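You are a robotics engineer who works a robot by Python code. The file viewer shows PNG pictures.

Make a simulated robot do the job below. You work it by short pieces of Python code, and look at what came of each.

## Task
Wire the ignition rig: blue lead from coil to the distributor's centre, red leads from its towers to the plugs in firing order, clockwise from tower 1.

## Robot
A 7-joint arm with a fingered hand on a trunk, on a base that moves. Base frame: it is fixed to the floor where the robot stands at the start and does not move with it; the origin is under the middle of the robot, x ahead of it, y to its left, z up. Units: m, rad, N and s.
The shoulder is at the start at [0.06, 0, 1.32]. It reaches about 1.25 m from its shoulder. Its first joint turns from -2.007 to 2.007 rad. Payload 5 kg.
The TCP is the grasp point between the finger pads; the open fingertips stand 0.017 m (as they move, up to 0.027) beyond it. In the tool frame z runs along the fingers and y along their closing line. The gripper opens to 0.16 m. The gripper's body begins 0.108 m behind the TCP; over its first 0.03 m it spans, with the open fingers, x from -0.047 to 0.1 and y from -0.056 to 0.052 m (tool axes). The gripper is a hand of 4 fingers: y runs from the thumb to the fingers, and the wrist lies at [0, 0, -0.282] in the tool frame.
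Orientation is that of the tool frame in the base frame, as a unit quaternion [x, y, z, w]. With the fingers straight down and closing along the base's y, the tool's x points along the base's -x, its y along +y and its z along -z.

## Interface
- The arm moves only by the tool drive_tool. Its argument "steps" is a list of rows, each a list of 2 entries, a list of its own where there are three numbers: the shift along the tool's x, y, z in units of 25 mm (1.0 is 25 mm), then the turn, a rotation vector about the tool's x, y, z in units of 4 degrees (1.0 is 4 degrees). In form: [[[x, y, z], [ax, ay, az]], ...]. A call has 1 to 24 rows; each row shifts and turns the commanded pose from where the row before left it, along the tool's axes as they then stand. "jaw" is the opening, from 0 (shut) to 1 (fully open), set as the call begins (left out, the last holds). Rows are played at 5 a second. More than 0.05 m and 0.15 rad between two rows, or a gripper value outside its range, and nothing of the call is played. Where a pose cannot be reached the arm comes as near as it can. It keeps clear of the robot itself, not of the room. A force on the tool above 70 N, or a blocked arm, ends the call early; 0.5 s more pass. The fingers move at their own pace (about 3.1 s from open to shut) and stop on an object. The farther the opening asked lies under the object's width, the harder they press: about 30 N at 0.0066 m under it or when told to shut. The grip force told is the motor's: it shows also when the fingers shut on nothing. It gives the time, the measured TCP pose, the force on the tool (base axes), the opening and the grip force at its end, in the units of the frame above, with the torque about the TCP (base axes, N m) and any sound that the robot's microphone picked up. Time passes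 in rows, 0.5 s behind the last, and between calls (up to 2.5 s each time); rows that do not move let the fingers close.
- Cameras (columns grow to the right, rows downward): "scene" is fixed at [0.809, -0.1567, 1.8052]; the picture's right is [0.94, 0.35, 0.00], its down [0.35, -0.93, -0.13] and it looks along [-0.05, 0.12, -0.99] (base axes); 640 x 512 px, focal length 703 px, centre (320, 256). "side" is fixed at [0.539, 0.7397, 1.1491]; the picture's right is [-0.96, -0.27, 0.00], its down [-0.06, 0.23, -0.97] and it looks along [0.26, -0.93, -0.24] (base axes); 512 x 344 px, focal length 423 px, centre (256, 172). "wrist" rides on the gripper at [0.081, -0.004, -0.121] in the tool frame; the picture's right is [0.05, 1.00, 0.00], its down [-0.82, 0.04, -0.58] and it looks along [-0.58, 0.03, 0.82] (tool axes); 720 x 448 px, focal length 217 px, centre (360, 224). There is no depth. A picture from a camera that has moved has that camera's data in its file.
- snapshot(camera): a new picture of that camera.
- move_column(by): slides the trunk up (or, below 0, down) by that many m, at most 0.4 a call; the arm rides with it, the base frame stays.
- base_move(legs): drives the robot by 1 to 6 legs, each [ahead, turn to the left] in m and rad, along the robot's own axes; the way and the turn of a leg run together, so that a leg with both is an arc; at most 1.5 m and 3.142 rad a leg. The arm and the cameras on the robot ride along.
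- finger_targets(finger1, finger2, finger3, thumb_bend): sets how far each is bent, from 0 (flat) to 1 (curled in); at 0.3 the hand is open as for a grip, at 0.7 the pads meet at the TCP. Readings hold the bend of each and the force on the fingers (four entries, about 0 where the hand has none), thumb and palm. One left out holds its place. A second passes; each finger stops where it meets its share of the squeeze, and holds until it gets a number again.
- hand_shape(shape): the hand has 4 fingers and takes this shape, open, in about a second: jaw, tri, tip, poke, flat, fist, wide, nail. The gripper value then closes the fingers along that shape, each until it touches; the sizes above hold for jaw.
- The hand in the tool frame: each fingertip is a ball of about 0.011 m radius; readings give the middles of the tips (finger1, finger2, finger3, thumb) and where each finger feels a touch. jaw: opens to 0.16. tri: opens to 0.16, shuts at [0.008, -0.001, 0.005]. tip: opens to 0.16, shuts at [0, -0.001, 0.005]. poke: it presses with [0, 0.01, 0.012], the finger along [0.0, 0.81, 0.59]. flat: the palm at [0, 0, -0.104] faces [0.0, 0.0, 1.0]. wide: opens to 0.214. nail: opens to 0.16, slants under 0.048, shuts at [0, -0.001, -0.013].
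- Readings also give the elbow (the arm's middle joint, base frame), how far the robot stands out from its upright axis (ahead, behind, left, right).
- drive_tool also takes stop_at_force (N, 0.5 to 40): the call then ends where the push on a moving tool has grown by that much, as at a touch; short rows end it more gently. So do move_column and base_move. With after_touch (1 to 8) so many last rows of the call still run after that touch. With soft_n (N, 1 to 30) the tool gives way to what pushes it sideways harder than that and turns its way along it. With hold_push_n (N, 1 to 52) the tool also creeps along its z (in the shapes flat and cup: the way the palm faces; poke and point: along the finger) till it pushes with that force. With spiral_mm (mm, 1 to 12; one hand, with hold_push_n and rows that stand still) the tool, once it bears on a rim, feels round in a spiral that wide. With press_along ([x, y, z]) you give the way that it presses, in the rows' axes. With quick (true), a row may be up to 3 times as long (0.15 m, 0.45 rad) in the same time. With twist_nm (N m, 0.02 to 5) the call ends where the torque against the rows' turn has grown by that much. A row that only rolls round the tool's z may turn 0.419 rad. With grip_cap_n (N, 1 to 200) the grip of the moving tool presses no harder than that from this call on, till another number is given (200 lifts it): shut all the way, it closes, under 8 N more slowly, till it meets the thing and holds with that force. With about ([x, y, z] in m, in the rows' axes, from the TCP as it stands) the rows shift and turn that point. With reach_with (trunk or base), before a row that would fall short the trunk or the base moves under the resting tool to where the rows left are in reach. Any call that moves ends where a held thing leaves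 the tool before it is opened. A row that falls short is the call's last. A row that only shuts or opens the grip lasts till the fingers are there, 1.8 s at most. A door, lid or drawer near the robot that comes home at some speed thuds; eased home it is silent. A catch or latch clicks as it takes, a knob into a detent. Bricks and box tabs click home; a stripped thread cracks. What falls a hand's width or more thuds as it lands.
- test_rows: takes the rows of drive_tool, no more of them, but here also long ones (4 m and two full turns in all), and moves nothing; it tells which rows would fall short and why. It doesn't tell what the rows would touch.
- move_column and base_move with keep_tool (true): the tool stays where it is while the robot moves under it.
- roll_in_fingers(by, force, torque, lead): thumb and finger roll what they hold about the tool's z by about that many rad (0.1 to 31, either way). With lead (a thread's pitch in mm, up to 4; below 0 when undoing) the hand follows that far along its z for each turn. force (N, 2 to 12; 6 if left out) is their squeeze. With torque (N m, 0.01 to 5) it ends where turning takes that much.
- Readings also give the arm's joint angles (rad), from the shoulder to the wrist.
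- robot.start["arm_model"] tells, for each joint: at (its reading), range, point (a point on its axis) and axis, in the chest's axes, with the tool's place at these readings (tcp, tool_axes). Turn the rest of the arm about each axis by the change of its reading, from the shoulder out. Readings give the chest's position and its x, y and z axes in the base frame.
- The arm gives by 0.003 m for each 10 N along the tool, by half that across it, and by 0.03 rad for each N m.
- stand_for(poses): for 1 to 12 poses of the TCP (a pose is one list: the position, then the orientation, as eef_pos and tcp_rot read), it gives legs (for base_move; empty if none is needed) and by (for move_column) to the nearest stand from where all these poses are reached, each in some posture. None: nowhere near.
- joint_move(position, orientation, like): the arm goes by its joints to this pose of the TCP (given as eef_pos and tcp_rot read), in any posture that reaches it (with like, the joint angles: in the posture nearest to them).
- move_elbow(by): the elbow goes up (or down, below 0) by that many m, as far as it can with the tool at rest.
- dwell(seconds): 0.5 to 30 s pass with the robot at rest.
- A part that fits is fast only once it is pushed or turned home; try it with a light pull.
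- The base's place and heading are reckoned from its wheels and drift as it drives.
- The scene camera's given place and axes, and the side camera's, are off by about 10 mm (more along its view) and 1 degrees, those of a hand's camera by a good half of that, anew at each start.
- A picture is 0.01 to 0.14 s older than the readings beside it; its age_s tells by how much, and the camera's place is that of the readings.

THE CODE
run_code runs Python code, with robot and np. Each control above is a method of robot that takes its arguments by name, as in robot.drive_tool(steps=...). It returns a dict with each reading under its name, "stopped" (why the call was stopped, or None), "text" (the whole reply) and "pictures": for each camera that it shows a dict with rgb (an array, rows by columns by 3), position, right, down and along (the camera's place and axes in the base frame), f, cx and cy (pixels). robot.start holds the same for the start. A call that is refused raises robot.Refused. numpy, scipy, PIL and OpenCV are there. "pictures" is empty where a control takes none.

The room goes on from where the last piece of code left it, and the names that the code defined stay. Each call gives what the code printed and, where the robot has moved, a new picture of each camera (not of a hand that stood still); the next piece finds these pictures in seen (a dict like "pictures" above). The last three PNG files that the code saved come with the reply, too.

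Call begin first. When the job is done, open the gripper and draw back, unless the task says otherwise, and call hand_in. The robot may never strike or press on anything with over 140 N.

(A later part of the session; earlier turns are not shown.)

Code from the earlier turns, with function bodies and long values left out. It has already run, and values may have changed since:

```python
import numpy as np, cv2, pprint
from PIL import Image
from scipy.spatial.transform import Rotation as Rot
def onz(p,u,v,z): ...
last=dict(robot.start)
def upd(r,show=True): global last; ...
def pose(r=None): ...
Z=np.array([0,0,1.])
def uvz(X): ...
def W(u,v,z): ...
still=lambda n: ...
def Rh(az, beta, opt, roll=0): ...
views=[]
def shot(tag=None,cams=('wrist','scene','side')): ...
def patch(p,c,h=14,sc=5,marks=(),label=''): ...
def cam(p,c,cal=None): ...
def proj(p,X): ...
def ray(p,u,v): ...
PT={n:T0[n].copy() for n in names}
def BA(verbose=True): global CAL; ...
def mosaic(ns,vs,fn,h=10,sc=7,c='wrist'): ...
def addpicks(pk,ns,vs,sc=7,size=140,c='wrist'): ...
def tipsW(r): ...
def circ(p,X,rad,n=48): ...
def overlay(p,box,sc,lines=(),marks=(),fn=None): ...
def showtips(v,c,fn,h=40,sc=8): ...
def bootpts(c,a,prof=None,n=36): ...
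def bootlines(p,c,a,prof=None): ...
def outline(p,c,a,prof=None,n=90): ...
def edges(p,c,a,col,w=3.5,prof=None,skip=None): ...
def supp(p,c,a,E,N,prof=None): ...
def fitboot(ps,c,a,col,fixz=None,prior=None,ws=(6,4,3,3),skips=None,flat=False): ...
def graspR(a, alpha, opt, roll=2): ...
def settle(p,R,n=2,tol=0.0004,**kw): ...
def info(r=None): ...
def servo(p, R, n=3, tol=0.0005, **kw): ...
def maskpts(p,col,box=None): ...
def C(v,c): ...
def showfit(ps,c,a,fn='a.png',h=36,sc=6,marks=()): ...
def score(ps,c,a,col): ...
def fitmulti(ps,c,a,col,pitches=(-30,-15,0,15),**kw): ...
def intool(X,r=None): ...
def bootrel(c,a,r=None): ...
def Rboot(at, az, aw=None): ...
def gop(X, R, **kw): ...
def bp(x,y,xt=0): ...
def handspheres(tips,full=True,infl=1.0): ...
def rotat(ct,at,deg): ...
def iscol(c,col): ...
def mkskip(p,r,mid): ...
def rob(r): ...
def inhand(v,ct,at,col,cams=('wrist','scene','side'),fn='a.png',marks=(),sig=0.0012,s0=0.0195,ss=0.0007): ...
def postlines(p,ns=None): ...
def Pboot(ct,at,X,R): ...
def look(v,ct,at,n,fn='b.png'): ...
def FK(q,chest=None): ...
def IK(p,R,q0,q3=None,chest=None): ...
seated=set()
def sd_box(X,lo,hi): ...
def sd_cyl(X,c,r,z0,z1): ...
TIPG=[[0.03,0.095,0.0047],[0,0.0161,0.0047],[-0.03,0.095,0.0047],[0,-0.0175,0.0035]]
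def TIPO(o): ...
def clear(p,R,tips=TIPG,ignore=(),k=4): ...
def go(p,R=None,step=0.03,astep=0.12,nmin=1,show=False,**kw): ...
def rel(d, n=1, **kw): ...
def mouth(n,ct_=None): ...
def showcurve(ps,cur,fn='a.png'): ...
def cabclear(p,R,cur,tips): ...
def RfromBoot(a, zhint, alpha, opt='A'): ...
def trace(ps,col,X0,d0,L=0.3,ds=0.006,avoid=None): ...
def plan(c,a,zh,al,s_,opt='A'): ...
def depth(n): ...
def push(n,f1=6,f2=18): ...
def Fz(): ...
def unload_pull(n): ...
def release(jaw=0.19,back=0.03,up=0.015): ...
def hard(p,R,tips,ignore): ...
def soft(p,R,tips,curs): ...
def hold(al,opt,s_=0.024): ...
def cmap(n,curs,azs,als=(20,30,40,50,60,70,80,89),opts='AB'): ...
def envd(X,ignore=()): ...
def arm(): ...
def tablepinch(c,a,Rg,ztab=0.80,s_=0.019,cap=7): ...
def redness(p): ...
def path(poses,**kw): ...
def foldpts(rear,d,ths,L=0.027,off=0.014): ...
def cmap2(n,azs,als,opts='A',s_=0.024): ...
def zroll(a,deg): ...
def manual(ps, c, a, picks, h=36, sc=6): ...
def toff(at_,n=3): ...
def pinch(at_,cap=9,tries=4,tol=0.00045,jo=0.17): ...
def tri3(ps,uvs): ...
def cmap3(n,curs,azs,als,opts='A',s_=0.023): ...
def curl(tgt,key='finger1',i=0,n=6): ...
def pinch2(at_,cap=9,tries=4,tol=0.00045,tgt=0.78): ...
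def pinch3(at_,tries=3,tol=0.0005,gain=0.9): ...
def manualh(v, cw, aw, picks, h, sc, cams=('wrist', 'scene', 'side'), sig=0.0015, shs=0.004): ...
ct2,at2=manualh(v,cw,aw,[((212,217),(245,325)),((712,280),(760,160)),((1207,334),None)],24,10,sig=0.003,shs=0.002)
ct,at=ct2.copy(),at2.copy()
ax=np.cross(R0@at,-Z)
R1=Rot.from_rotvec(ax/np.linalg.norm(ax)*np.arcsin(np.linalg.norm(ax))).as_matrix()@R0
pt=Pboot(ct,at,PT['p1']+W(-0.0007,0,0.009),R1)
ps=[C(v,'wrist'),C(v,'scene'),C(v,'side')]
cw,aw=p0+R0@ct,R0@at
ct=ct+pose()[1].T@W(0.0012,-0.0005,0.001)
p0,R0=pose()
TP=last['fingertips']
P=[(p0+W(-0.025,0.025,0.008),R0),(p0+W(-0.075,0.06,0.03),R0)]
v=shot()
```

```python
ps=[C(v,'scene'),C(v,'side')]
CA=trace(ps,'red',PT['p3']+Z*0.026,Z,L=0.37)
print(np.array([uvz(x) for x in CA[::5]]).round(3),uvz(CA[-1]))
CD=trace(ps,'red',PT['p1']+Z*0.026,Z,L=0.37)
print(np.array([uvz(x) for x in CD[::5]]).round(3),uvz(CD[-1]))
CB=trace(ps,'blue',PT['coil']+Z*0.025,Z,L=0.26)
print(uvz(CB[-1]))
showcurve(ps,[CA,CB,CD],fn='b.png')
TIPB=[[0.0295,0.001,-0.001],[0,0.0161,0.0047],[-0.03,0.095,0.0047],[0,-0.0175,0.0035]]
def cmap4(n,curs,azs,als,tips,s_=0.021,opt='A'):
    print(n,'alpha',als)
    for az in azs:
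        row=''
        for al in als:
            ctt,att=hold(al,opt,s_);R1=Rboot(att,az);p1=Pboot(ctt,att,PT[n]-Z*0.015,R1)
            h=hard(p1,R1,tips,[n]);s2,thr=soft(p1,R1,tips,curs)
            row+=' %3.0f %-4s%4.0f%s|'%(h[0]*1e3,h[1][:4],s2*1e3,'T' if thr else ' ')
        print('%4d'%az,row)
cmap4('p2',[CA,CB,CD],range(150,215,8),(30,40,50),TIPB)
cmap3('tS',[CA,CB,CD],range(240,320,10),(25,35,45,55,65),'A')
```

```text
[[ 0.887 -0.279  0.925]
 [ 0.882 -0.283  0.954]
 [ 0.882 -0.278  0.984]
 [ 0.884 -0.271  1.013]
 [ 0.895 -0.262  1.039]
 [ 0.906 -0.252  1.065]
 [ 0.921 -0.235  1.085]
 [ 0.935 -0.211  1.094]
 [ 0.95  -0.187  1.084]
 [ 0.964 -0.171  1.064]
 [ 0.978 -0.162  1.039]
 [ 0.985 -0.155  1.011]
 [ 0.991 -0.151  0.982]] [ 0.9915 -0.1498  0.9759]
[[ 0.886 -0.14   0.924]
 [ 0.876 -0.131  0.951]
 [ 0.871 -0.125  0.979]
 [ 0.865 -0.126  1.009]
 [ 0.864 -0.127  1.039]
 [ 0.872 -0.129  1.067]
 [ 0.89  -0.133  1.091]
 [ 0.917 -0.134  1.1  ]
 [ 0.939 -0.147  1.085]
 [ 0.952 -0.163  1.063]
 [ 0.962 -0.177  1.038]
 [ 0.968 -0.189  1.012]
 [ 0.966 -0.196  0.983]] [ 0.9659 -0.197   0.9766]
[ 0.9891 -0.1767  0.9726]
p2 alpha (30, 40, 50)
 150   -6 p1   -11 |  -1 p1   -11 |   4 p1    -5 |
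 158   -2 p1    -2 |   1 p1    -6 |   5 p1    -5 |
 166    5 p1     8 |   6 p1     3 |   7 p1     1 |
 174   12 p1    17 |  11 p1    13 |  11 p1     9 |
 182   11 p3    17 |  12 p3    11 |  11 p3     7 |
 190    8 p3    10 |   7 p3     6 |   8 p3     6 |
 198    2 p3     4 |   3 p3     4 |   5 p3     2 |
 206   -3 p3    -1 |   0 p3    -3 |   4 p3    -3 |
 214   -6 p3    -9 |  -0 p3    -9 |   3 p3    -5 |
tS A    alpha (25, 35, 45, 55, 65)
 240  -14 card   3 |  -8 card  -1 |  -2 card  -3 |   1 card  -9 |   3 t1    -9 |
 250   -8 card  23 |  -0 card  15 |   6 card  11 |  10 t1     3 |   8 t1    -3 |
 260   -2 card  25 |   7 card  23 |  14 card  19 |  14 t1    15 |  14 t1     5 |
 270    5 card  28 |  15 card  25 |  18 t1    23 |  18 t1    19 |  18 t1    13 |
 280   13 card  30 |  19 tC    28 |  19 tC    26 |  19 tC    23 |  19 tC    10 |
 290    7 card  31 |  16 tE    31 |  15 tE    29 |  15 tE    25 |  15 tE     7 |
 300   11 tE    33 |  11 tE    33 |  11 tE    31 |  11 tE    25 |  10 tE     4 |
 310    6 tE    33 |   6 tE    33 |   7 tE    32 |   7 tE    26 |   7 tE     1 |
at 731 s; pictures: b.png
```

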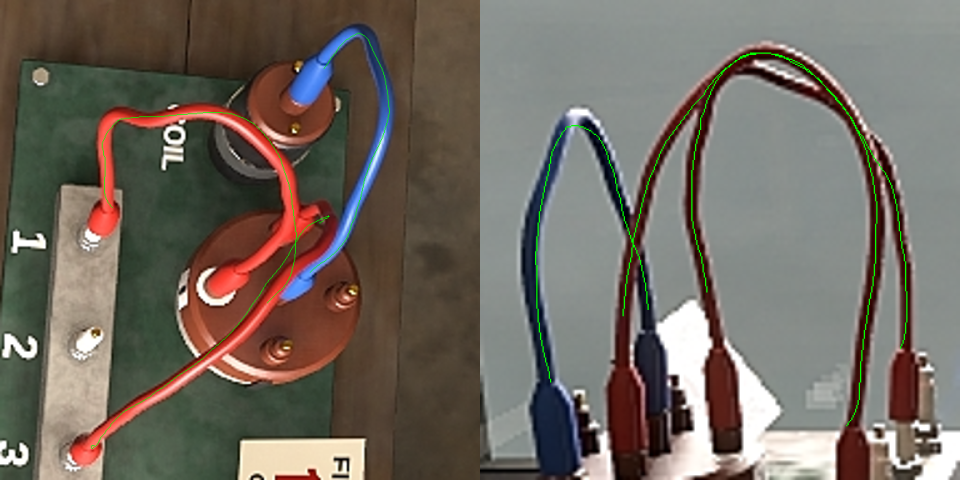

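```python
CD=np.vstack([CD[:44],np.linspace(CD[44],PT['t1']+Z*0.025,22)])
def best(X,t0,t1):
    b=None
    for w in views:
        if not(t0<=w['r']['clock']<=t1):continue
        p=C(w,'wrist');d=X-p['position']
        if d@p['along']<0.03:continue
        y=proj(p,X)
        if 20<y[0]<700 and 20<y[1]<190:
            if b is None or np.linalg.norm(d)<b[0]:b=(np.linalg.norm(d),p,y,w['r']['clock'])
    return b
out=[]
for n,X,t0,t1 in(('r2S',W(0.722,-0.44,0.808),490,495),('r3S',W(0.744,-0.376,0.808),490,520),('r4S',W(0.768,-0.454,0.808),490,495),('r3N',W(0.742,0.003,0.808),590,640),('r4N',W(0.765,-0.075,0.808),590,640)):
    b=best(X,t0,t1)
    if b is None:print(n,'none');continue
    h=int(0.025*217/((X-b[1]['position'])@b[1]['along']));y=b[2]
    out.append(np.array(Image.fromarray(b[1]['rgb']).crop((int(y[0])-h,int(y[1])-h,int(y[0])+h,int(y[1])+h)).resize((340,340),Image.BICUBIC)));print(n,b[0],b[3])
Image.fromarray(np.hstack(out)).save('a.png')
sc=C(v,'scene')
Image.fromarray(np.hstack([overlay(sc,(300,330,360,460),7),overlay(C(views[-1],'scene'),(320,70,380,200),7)])).save('b.png')
```

```text
r2S 0.17942064885046521 494.3
r3S 0.17136404602839633 494.3
r4S 0.1896161140127727 494.3
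r3N 0.24649906384698456 622.9
r4N 0.3428700706738808 596.1
at 731 s; pictures: a.png, b.png
```

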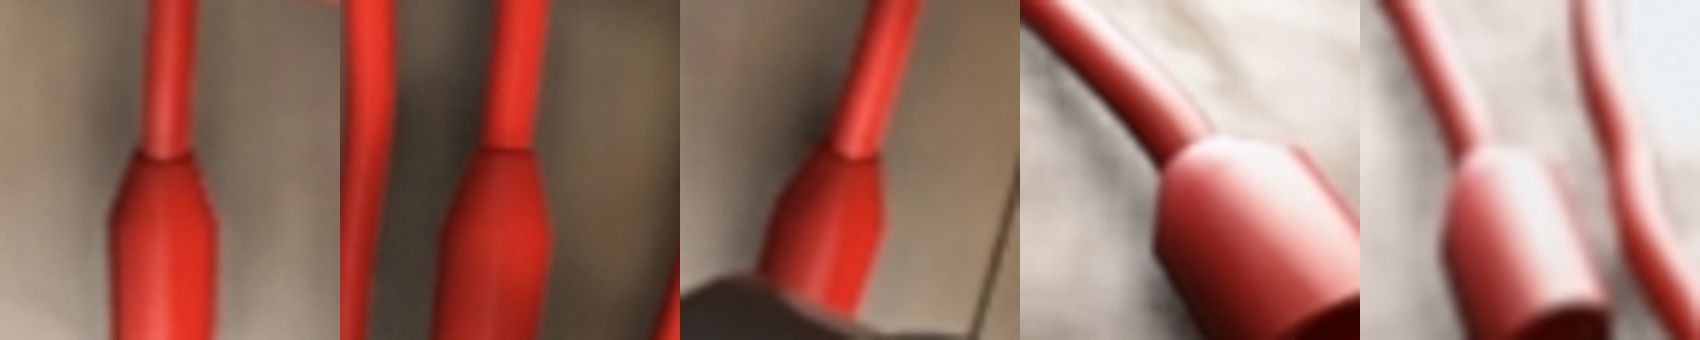

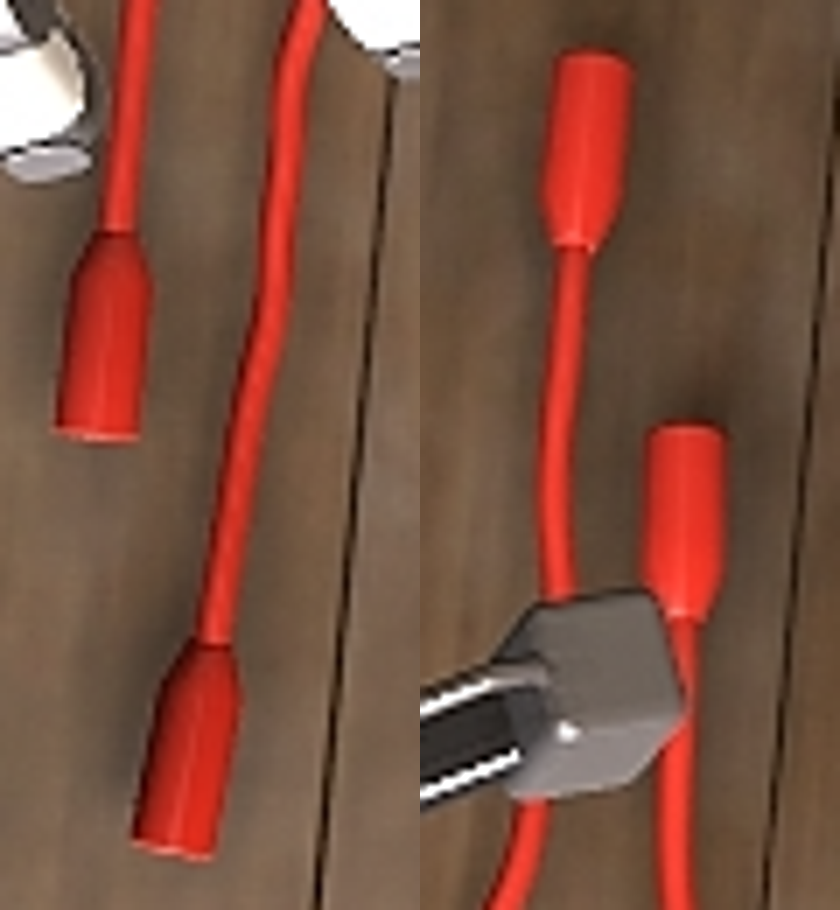

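```python
sc=C(v,'scene')
c=onz(sc,325,451.5,0.8083);a=c-onz(sc,330,423,0.8083);a/=np.linalg.norm(a)
c,a,Es,res=fitboot([sc],c,a,'red',fixz=0.8083,flat=True,ws=(3,3,2.5));print(uvz(c),uvz(a),res)
Rg=graspR(a,0,'A',0)
pg=c-a*0.019;pg[2]=0.86
P=[(W(0.72,-0.42,0.99),Rg),(pg+Z*0.03,Rg),(pg,Rg)]
for p_,R_ in P:print(clear(p_,R_,TIPO(0.03)),soft(p_,R_,TIPO(0.03),[CA]))
pl=pg.copy();pl[2]=0.818;print(clear(pl,Rg,TIPO(0.03)))
path(P,step=0.025,astep=0.12,jaw=0.16);info();arm()
v=shot()
pw=C(v,'wrist')
c2,a2,Es,res=fitboot([pw],c,a,'red',fixz=0.8083,flat=True,ws=(5,4,3,3));print(uvz(c2),uvz(a2),res,len(Es[0][0]))
showfit([pw,C(v,'side')],c2,a2,h=40,sc=6)
```

```text
[ 0.7675 -0.4921  0.8083] [-0.0749 -0.9972  0.    ] [0.5]
p4 108 p3_cable 126 p3 136 block 151 (np.float64(0.11554212631287956), False)
table 74 block 80 p4 86 board 91 (np.float64(0.1329077483518657), False)
table 44 block 64 board 64 p4 84 (np.float64(0.12837032368487397), False)
table 2 board 35 block 53 p4 81
  uvz [ 0.7697 -0.4716  0.861 ] F [0.32 0.02 0.1 ] open 0.0258 grip 0.1 ff [0.1, 0.1, 0.0, 0.1, 0.0, 0.0] touch None tips [0.0004, 0.023, 0.0061] [0.0002, -0.0262, 0.0041] 
  q [0.571, 1.075, 0.295, 1.593, -0.503, 0.553, -0.175] elbow [ 0.51 -0.38  1.52]
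[ 0.7662 -0.4918  0.8081] [-0.0785 -0.9969 -0.0006] [0.81] 79
at 736 s; pictures: scene, wrist, side, a.png
```

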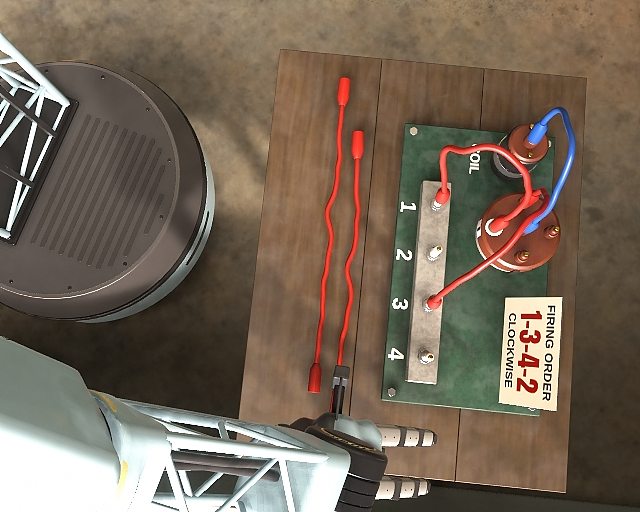

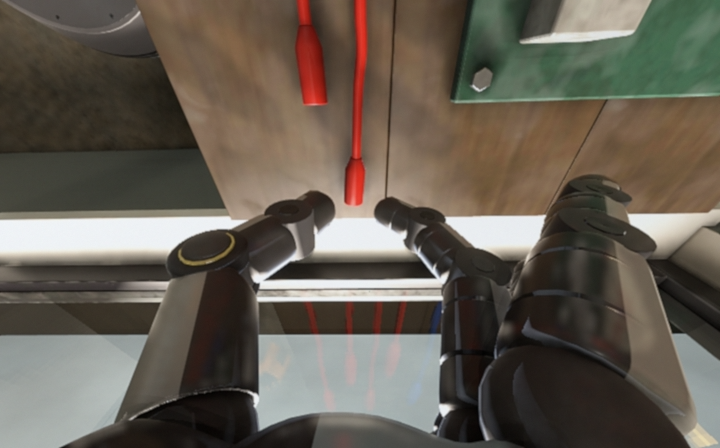

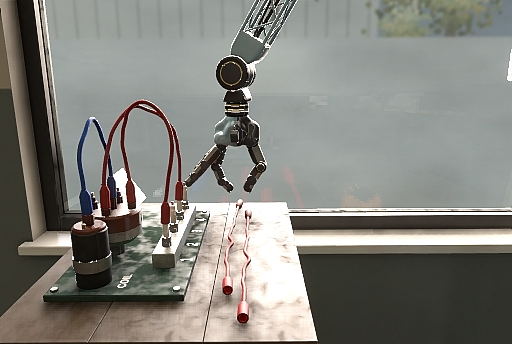

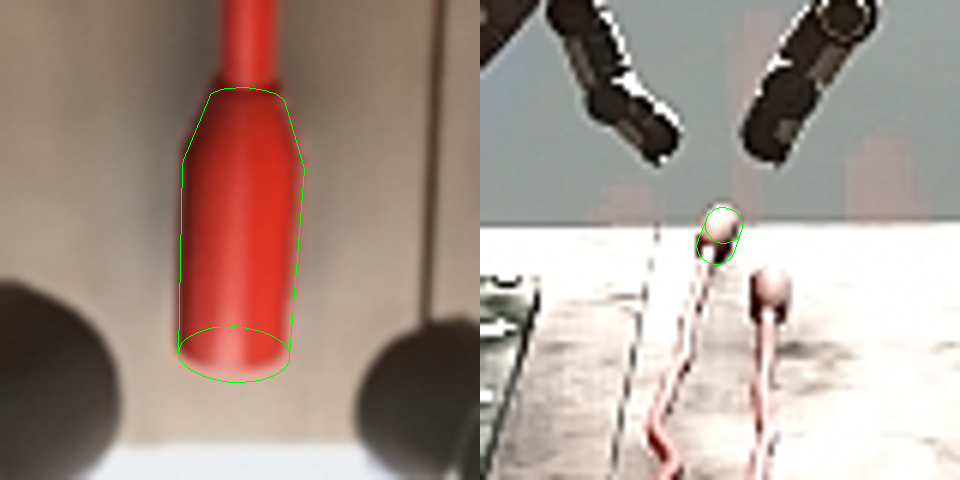

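```python
tablepinch(c2+W(0,0.0015,0),a2,Rg)
rel(W(0,0,0.013),3);info()
go(W(0.76,-0.575,0.829),Rg,step=0.015);info()
go(W(0.76,-0.575,0.812),Rg,step=0.006);info()
upd(robot.drive_tool(steps=still(4),jaw=0.2),False);info()
rel(W(0,0,0.035),3);info();arm()
vA=shot()
```

```text
uvz [ 0.7678 -0.4725  0.8196] F [-0.04 -0.51  0.7 ] open 0.0258 grip 0.0 ff [0.0, 0.1, 0.0, 0.1, 1.3, 0.1] touch [None, None, None, [0.0035, -0.0292, 0.0195]] tips [0.0004, 0.023, 0.0061] [0.0002, -0.0262, 0.0041] stopped in row 7: the force on the tool changed by as much as was asked; the commanded pose now lies on the row's line, as far along as the tool got
  uvz [ 0.7678 -0.4725  0.8196] F [-0.49  0.06  0.92] open 0.0127 grip 7.1 ff [0.0, 5.8, 0.1, 0.0, 6.3, 0.1] touch [None, [0.0, 0.0085, 0.0088], None, [-0.0001, -0.0078, 0.0063]] tips [0.0, 0.0159, 0.0061] [-0.0001, -0.0184, 0.0039] 
  uvz [ 0.7677 -0.4719  0.8323] F [ 0.  0. -1.] open 0.0127 grip 6.7 ff [0.0, 5.7, 0.0, 0.1, 6.0, 0.0] touch [None, [-0.0009, 0.0079, 0.0078], None, [0.0005, -0.0083, 0.0068]] tips [0.0, 0.0159, 0.0061] [-0.0001, -0.0184, 0.0039] 
  uvz [ 0.7635 -0.576   0.828 ] F [ 0.67 -0.6  -0.7 ] open 0.0127 grip 7.4 ff [0.0, 5.5, 0.0, 0.0, 5.7, 0.0] touch [None, [-0.0002, 0.0079, 0.0082], None, [0.0008, -0.0088, 0.0068]] tips [0.0, 0.0159, 0.0061] [-0.0001, -0.0184, 0.0039] 
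  uvz [ 0.7575 -0.5755  0.8118] F [ 0.28 -0.49 -0.3 ] open 0.0127 grip 7.1 ff [0.0, 5.6, 0.0, 0.0, 5.8, 0.1] touch [None, [0.0009, 0.008, 0.0076], None, [-0.0004, -0.0077, 0.0073]] tips [0.0, 0.0159, 0.0061] [-0.0001, -0.0184, 0.0039] 
  uvz [ 0.7575 -0.5754  0.8123] F [0.14 0.   0.01] open 0.0313 grip 0.1 ff [0.1, 0.0, 0.0, 0.1, 0.0, 0.0] touch None tips [0.0001, 0.0258, 0.0057] [-0.0003, -0.0288, 0.0039] 
  uvz [ 0.7572 -0.5727  0.8479] F [ 0.14 -0.25 -0.1 ] open 0.0313 grip 0.1 ff [0.0, 0.1, 0.0, 0.1, 0.1, 0.1] touch None tips [0.0001, 0.0258, 0.0057] [-0.0003, -0.0288, 0.0039] 
  q [0.67, 1.161, 0.304, 1.408, -0.482, 0.644, -0.34] elbow [ 0.49 -0.43  1.48]
at 752 s; pictures: scene, wrist, side
```

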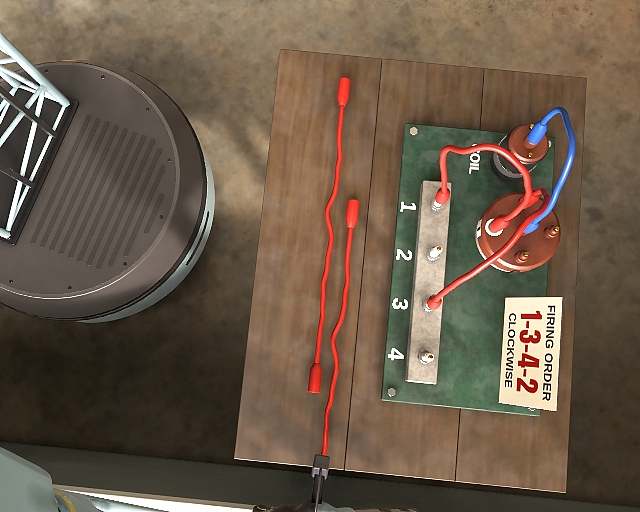

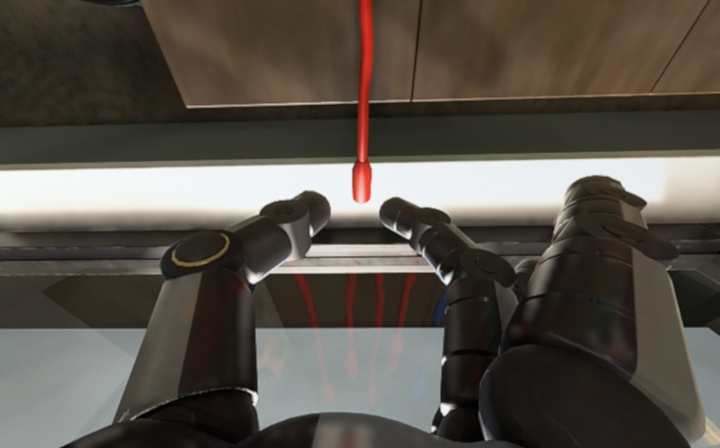

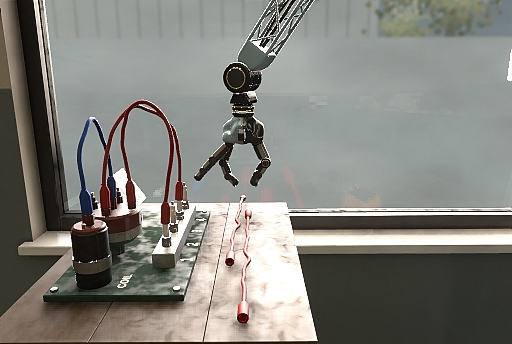

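```python
a0=W(-0.04,-0.963,-0.268);a0/=np.linalg.norm(a0);c0=W(0.762,-0.591,0.7895)
ctg,atg=hold(36,'A',0.021);ctg=ctg+[0,0.002,0]
Rg=graspR(a0,36,'A',0);pg=c0-Rg@ctg
print(clear(pg,Rg,TIPO(0.03)),'|',clear(pg,Rg,TIPG))
go(pg-Rg[:,2]*0.028,Rg,step=0.01,astep=0.08);info();arm()
vB=shot(cams=('wrist','side'))
ps=[C(vA,'wrist'),C(vB,'wrist'),C(vB,'side')]
showfit(ps,c0,a0,h=30,sc=8)
```

```text
table 13 wall 48 board 87 block 103 | table 11 wall 42 board 87 block 103
  uvz [ 0.7622 -0.5585  0.8273] F [0.39 0.31 0.2 ] open 0.0314 grip 0.1 ff [0.0, 0.0, 0.1, 0.0, 0.0, 0.1] touch None tips [0.0001, 0.0258, 0.0057] [-0.0003, -0.0288, 0.0039] 
  q [0.271, 1.129, -0.117, 1.581, -0.668, 0.309, 0.091] elbow [ 0.59 -0.3   1.49]
at 754 s; pictures: scene, wrist, side, a.png
```

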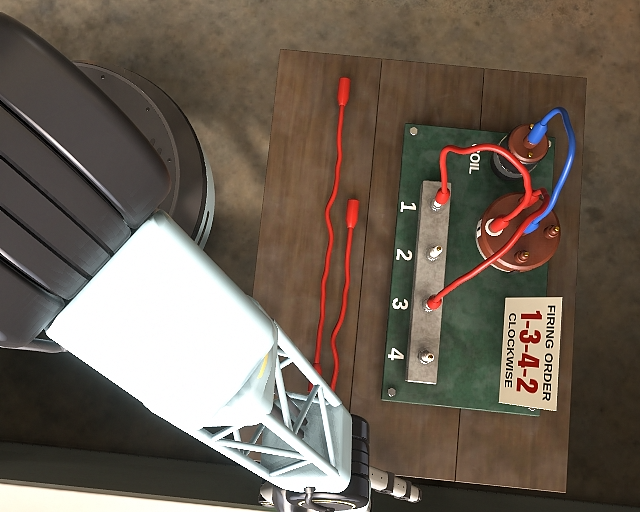

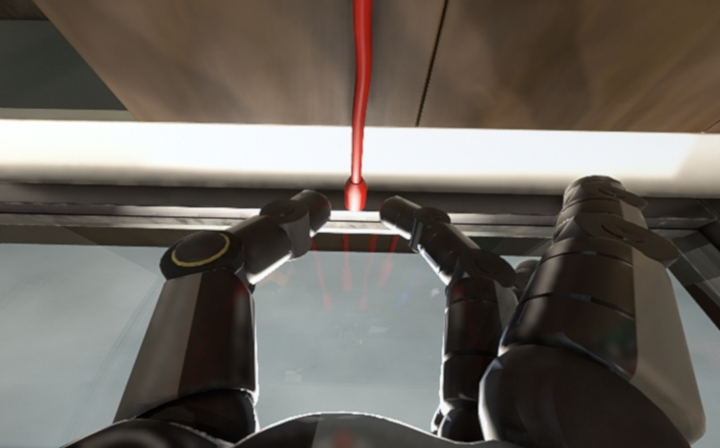

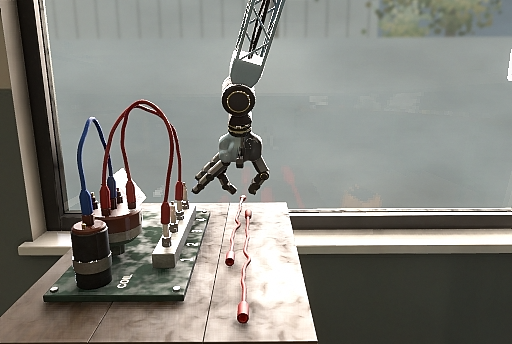

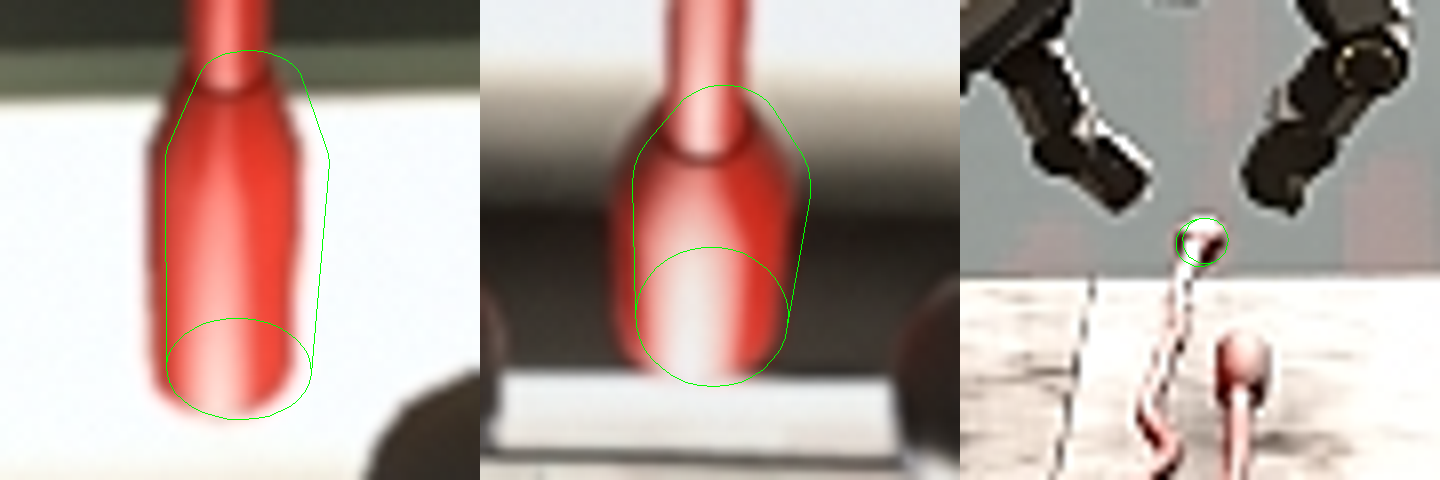

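```python
c2,a2=manual(ps,c0,a0,[((222,370),(228,72)),((696,318),(706,130)),None],h=30,sc=8)
Rg=graspR(a2,36,'A',0);pg=c2-Rg@ctg
print(uvz(pg),clear(pg,Rg,TIPG))
go(pg,Rg,step=0.005,jaw=0.18,stop_at_force=3);servo(pg,Rg,n=1,tol=0.001);info()
ok=pinch(atg,cap=9);print(ok);info()
if ok:
    upd(robot.drive_tool(steps=still(2),grip_cap_n=18),False)
    curl(0.75,n=7)
v=shot(cams=('wrist','side'));info()
p0,R0=pose(v['r'])
showfit([C(v,'wrist'),C(v,'side')],p0+R0@ctg,R0@atg,h=50,sc=6)
```

```text
manual [ 0.7602 -0.5904  0.7906] [-0.037  -0.969  -0.2442] res [ 0.1 -0.3  0.4  0.2 -0.1  0.2 -0.3 -0.1]
[ 0.7596 -0.5683  0.7999] table 9 wall 43 board 86 block 102
  uvz [ 0.7589 -0.5673  0.8002] F [ 0.32  0.02 -0.5 ] open 0.0295 grip 0.0 ff [0.0, 0.1, 0.0, 0.1, 0.1, 0.0] touch None tips [0.0005, 0.0248, 0.006] [-0.0004, -0.027, 0.0041] 
  touch mid [-0.2  0.1  4.4] outward -0.26 / -1.04  along -0.01 / -0.38 mm N 7.2 open 0.0134 t 759.5
  touch mid [0.1 0.3 5. ] outward 0.41 / 0.13  along 0.17 / -0.21 mm N 7.6 open 0.0129 t 766.1
True
  uvz [ 0.7588 -0.5687  0.8014] F [0.03 0.06 0.07] open 0.0129 grip 8.9 ff [0.0, 7.6, 0.1, 0.0, 7.6, 0.0] touch [None, [0.0005, 0.0085, 0.0061], None, [0.0001, -0.0072, 0.0037]] tips [-0.0003, 0.0166, 0.0059] [0.0, -0.0188, 0.0042] 
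   767.9 [0.43, 0.68, 0.27, 0.67] [0.0303, 0.0631, 0.0138] [0.1, 16.1, 0.1, 0.0, 16.1, 0.0]
   768.9 [0.56, 0.68, 0.27, 0.67] [0.03, 0.0362, 0.0127] [0.1, 16.1, 0.0, 0.1, 16.0, 0.0]
   769.8 [0.7, 0.68, 0.27, 0.67] [0.0297, 0.0103, 0.0069] [0.0, 16.1, 0.1, 0.0, 16.1, 0.1]
   770.7 [0.73, 0.68, 0.27, 0.67] [0.0303, 0.0027, 0.0017] [0.0, 16.0, 0.1, 0.0, 16.2, 0.0]
   771.6 [0.74, 0.68, 0.27, 0.67] [0.0298, 0.0021, -0.0001] [0.0, 16.4, 0.0, 0.0, 16.8, 0.1]
  uvz [ 0.7588 -0.5687  0.8014] F [ 0.01 -0.08  0.13] open 0.0213 grip 16.9 ff [0.0, 16.3, 0.0, 0.0, 16.9, 0.0] touch [None, [0.0, 0.0083, 0.0048], None, [-0.0004, -0.0075, 0.0045]] tips [-0.0004, 0.0147, 0.0059] [0.0003, -0.0186, 0.0034]
at 772 s; pictures: scene, wrist, side, a.png
```

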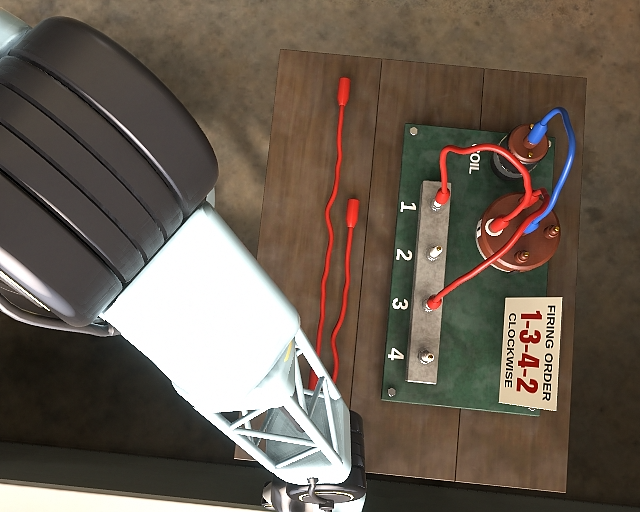

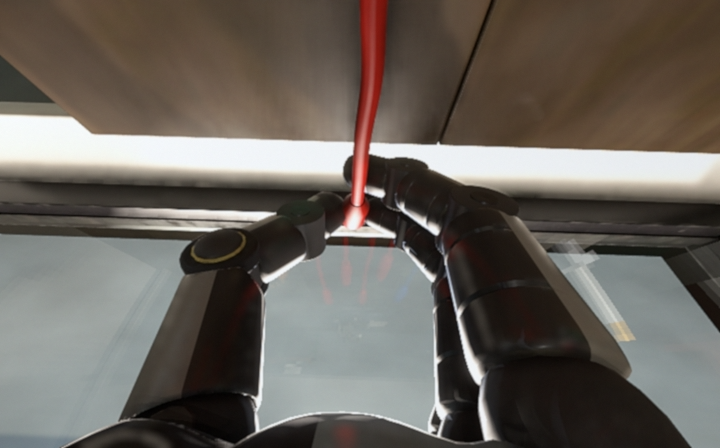

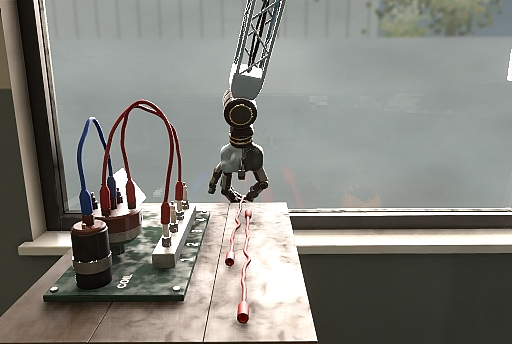

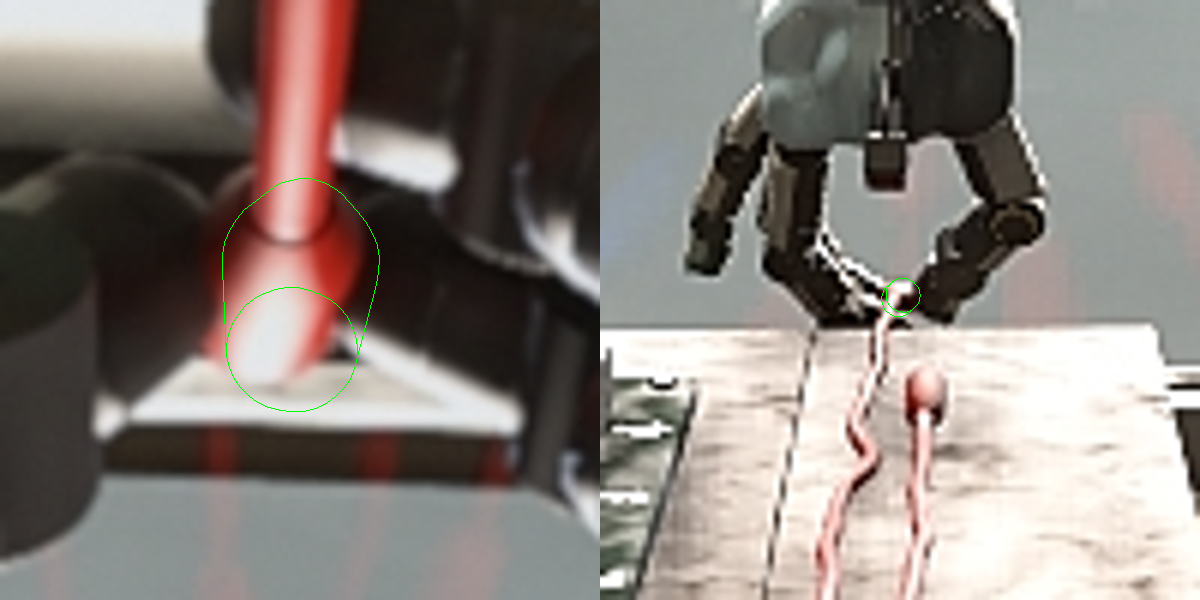

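```python
r=robot.finger_targets(finger1=0.765);upd(r,False);print(last['bend'],last['fingertips'][0],last['finger forces'])
ct,at=hold(40,'A',0.021);ct=ct+[0,0.001,0];TP=last['fingertips']
p0,R0=pose()
ah=W(0,-1,-0.3);ah/=np.linalg.norm(ah)
R1=RfromBoot(ah,zroll(ah,35),40,'A')
ah2=W(0,-1,-0.6);ah2/=np.linalg.norm(ah2)
R2=RfromBoot(ah2,zroll(ah2,75),40,'A')
P=[(p0+W(0,0.002,0.04),R0),(W(0.76,-0.555,0.885),R1),(W(0.76,-0.51,0.93),R2)]
for p_,R_ in P:print(clear(p_,R_,TP))
path(P,step=0.015,astep=0.09);info();arm()
r=robot.move_elbow(by=0.1);upd(r,False);arm()
R3=Rboot(at,188);R4=Rboot(at,203)
path([(W(0.765,-0.41,0.99),R3),(W(0.765,-0.31,1.07),Rboot(at,195)),(W(0.76,-0.21,1.125),R4)],step=0.018,astep=0.09);info();arm()
upd(robot.dwell(seconds=0.6),False)
toff(at,1)
v=shot()
p0,R0=pose(v['r'])
showfit([C(v,'wrist'),C(v,'scene'),C(v,'side')],p0+R0@ct,R0@at,h=30,sc=8)
```

```text
[0.75, 0.68, 0.27, 0.67] [0.0296, 0.0015, -0.0014] [0.0, 16.4, 0.1, 0.1, 17.5, 0.0]
table 29 wall 46 board 115 block 119
wall 46 table 69 board 139 p4 150
wall 64 table 91 board 142 block 154
  uvz [ 0.7589 -0.5091  0.93  ] F [-0.26  0.18  0.3 ] open 0.0204 grip 17.0 ff [0.0, 16.4, 0.0, 0.0, 16.7, 0.0] touch [None, [-0.0002, 0.0085, 0.0047], None, [-0.0002, -0.009, 0.0043]] tips [-0.0004, 0.0147, 0.0059] [0.0003, -0.0186, 0.0034] 
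  q [0.213, 1.066, -0.279, 2.128, -0.199, -1.115, 0.565] elbow [ 0.59 -0.27  1.52]
  q [0.311, 1.051, -0.175, 2.124, -0.197, -1.103, 0.463] elbow [ 0.57 -0.31  1.53]
  uvz [ 0.758  -0.2114  1.1271] F [-0.47  0.54  0.2 ] open 0.0198 grip 17.7 ff [0.1, 16.4, 0.1, 0.1, 18.7, 0.0] touch [None, [0.0005, 0.0083, 0.0054], None, [0.0001, -0.008, 0.0025]] tips [-0.0004, 0.0147, 0.0059] [0.0003, -0.0186, 0.0034] 
  q [0.813, 0.553, 0.56, 2.379, -1.18, -0.496, 1.756] elbow [ 0.35 -0.3   1.72]
  touch mid [-0.2  0.1  4.4] outward -0.28 / -0.28  along 0.10 / 0.02 mm N 17.2 open 0.0198 t 786.8
at 790 s; pictures: scene, wrist, side, a.png
```

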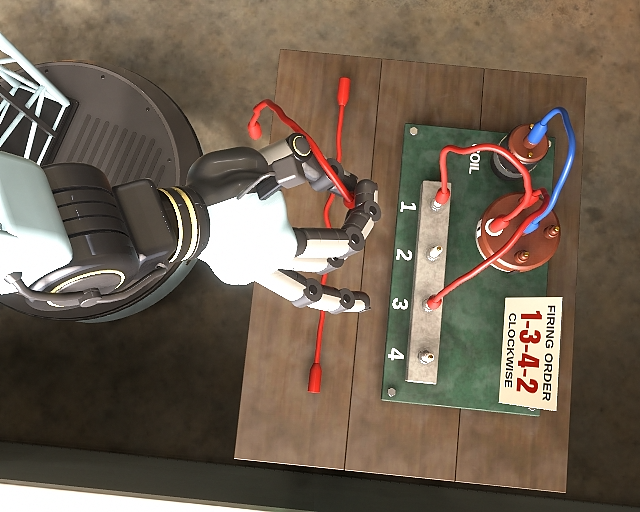

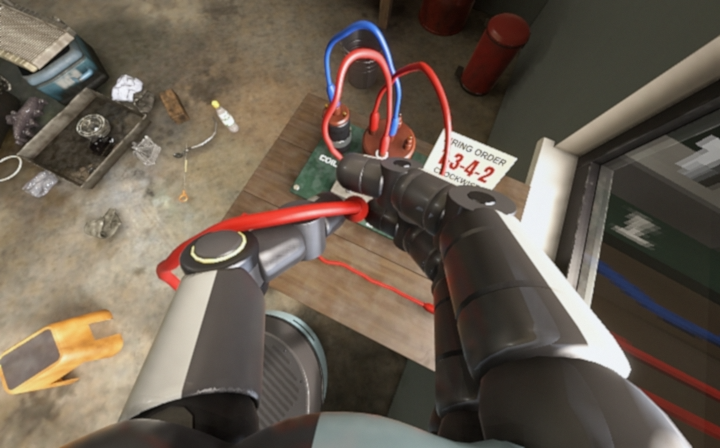

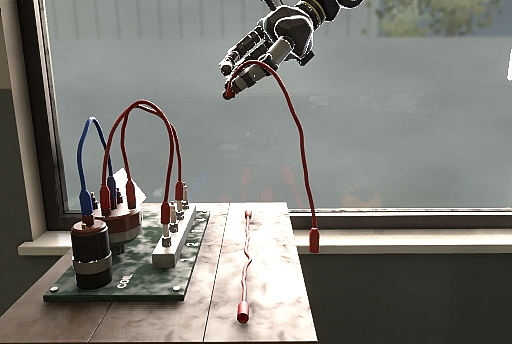

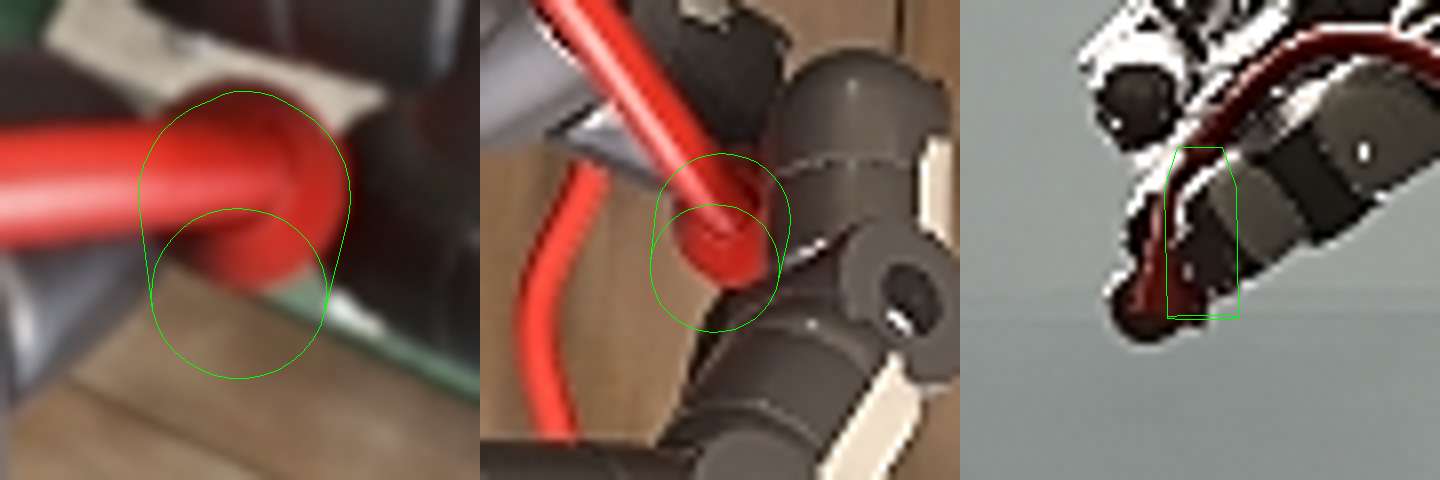

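```python
c_,a_=hold(54,'A',0.021);c_=c_+[0,0.002,0]
ct,at=inhand(v,c_,a_,'red',s0=0.021,ss=0.001,sig=0.002)
print(uvz(tri3([C(v,'scene'),C(v,'side')],[(255,131),(314.5,240)])))
R1=Rboot(at,192);R2=Rboot(at,181)
P=[(W(0.745,-0.26,1.11),R1),(W(0.75,-0.27,1.0),R1),(Pboot(ct,at,PT['p2']+W(-0.085,-0.015,0.04),R2),R2),(Pboot(ct,at,PT['p2']+W(-0.04,0,0.02),R2),R2)]
for p_,R_ in P:print(clear(p_,R_,TP),soft(p_,R_,TP,[CA,CD]))
path(P,step=0.016,astep=0.07);info();arm()
toff(at,1)
v=shot()
ct2,at2=inhand(v,ct,at,'red',s0=0.021,ss=0.001,sig=0.002,fn='b.png')
```

```text
n [22, 0, 48] [0.33, None, 0.15] world [ 0.7705 -0.2084  1.1044] [ 0.2558  0.1476 -0.9554] fixed-cam shift [-0.0002 -0.     -0.001 ]
  boot in tool [-0.0093  0.0022  0.0241] [-0.5454 -0.0338  0.8375] s=21.4 mm off y 3.4, outward 2.9 mm alpha 56.9
  tri res mm [-1.2 -0.2 -1.3  0.2]
[ 0.6271 -0.0721  0.8787]
p3_cable 195 p3 215 p1_cable 222 p4 223 (np.float64(0.13746667726466866), False)
p3_cable 121 p3 134 p4 144 p2 157 (np.float64(0.09716597563593295), False)
p3_cable 75 p3 88 p2 92 p1_cable 96 (np.float64(0.059864753488900774), False)
p2 44 p3_cable 46 p1_cable 48 p3 49 (np.float64(0.028601313684927892), False)
  uvz [ 0.8387 -0.2058  0.9453] F [ 0.01  0.41 -0.6 ] open 0.0197 grip 16.9 ff [0.0, 16.9, 0.0, 0.0, 16.6, 0.0] touch [None, [0.0004, 0.0075, 0.0063], None, [-0.0002, -0.0075, 0.0037]] tips [-0.0004, 0.0147, 0.0059] [0.0003, -0.0186, 0.0034] 
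  q [0.073, 0.808, 0.037, 2.15, -0.421, -0.393, 1.607] elbow [ 0.56 -0.18  1.63]
  touch mid [0.4 0.4 3.8] outward -0.12 / -0.10  along -0.83 / -0.97 mm N 16.7 open 0.0197 t 798.2
  n [27, 23, 0] [0.18, 0.07, None] world [ 0.8413 -0.2083  0.9204] [-0.074   0.0013 -0.9973] fixed-cam shift [ 0.0003 -0.0031 -0.0005]
  boot in tool [-0.0118  0.0018  0.0223] [-0.6043 -0.036   0.7959] s=21.2 mm off y 3.1, outward 1.4 mm alpha 52.7
at 801 s; pictures: scene, wrist, side, a.png, b.png
```

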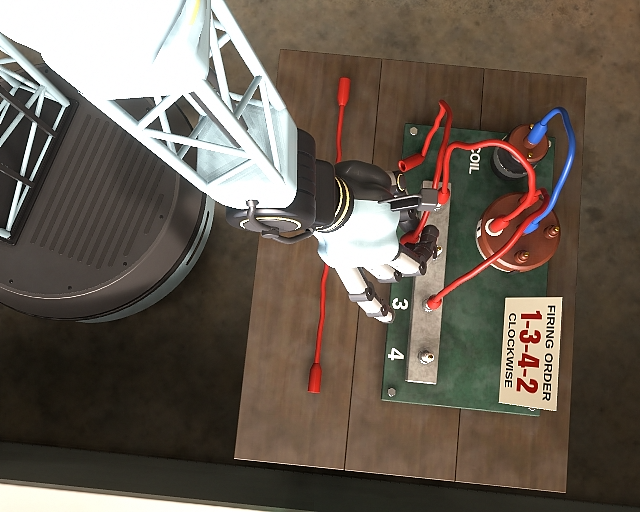

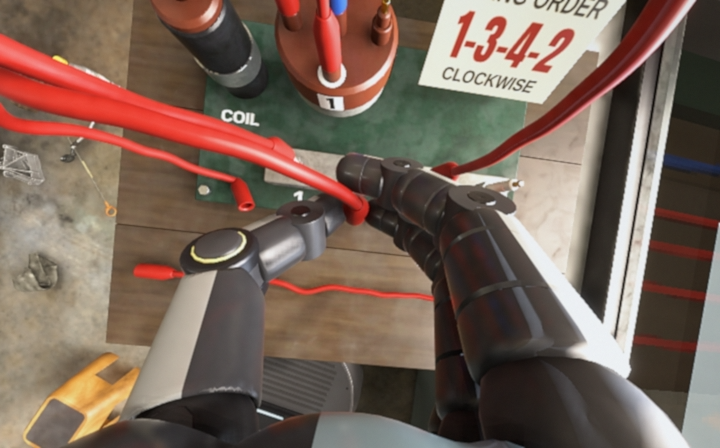

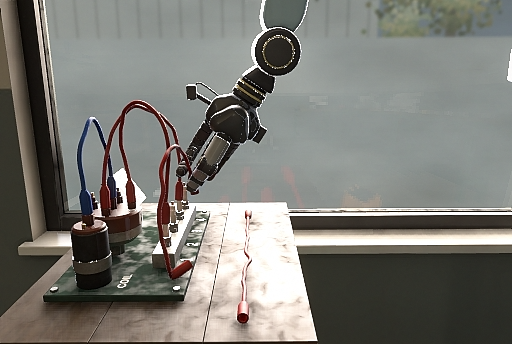

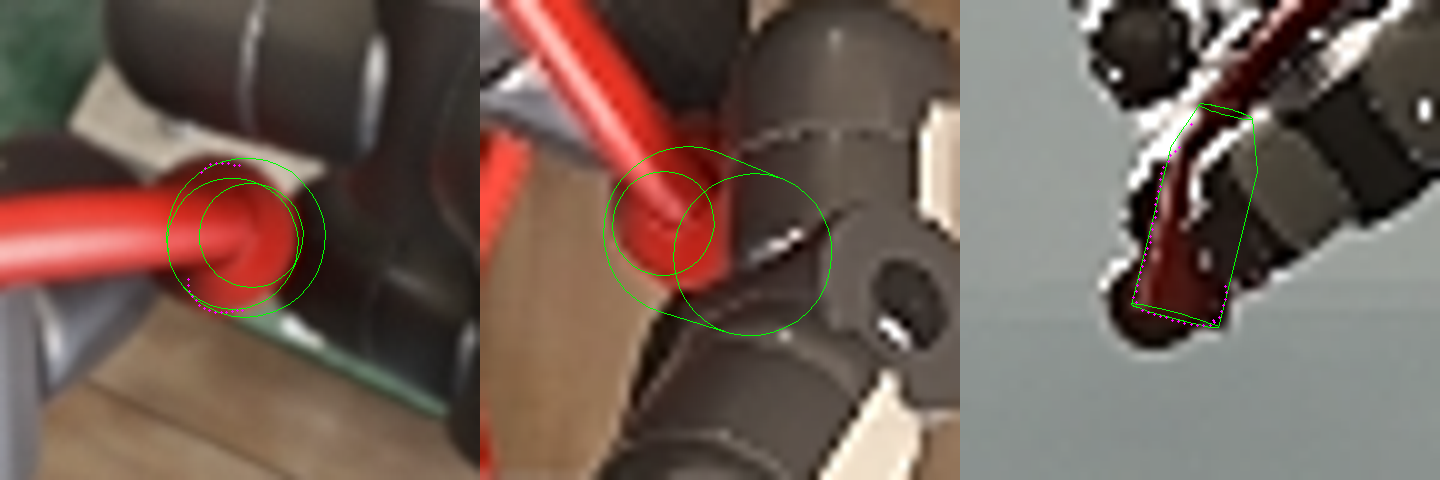

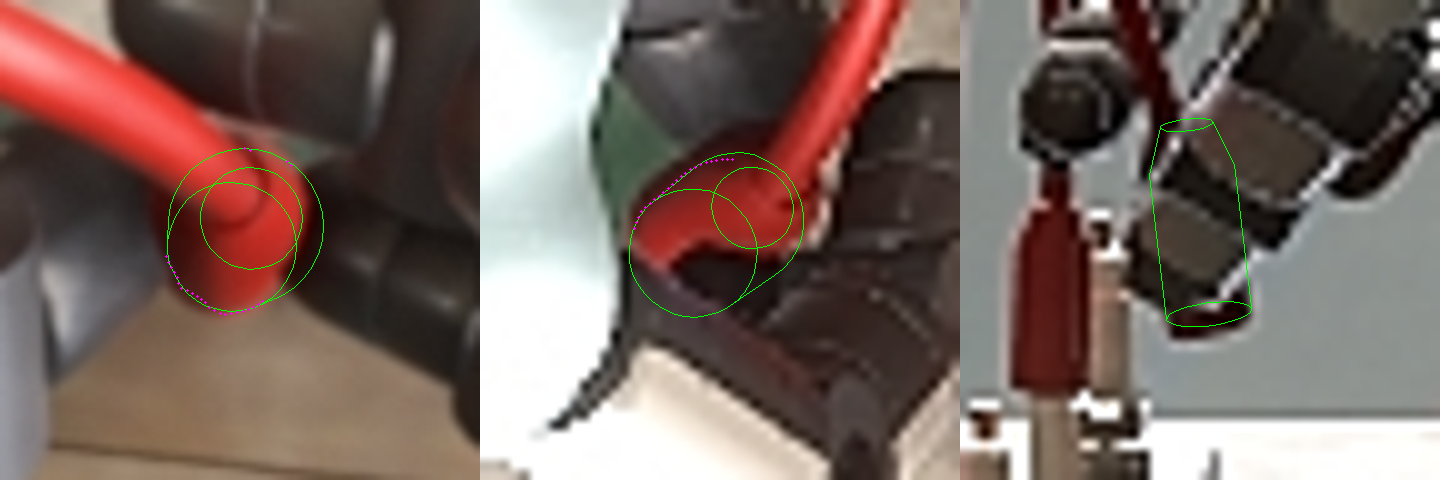

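```python
ct,at=hold(49,'A',0.0215);ct=ct+[0,0.0025,0]+np.array([0.755,0,0.656])*0.001
R2=Rboot(at,181)
pt=Pboot(ct,at,PT['p2']+Z*0.014,R2);print(clear(pt,R2,TP))
go(pt,R2,step=0.007,astep=0.04);servo(pt,R2,n=1,tol=0.0008);info()
v=shot()
ct2,at2=inhand(v,ct,at,'red',s0=0.0215,ss=0.001,sig=0.002)
look(v,ct2,at2,'p2')
```

```text
p3 14 p1_cable 18 p3_cable 20 p2 23
  uvz [ 0.8819 -0.208   0.9391] F [ 0.02 -0.32 -0.3 ] open 0.0197 grip 16.4 ff [0.1, 16.9, 0.1, 0.1, 16.6, 0.0] touch [None, [-0.0005, 0.0088, 0.0052], None, [-0.0001, -0.0076, 0.0049]] tips [-0.0004, 0.0147, 0.0059] [0.0003, -0.0186, 0.0034] 
  n [35, 21, 5] [0.26, 0.3, 0.65] world [ 0.8882 -0.2095  0.9144] [ 0.03    0.0075 -0.9995] fixed-cam shift [ 0.0012 -0.0029  0.0002]
  boot in tool [-0.0125  0.0017  0.0224] [-0.6322 -0.0024  0.7748] s=21.8 mm off y 2.3, outward 1.6 mm alpha 50.8
  mouth - bead (uvz, mm) [ 1.8  0.4 13.9] axis [ 0.03    0.0075 -0.9995]
at 810 s; pictures: scene, wrist, side, a.png, b.png
```

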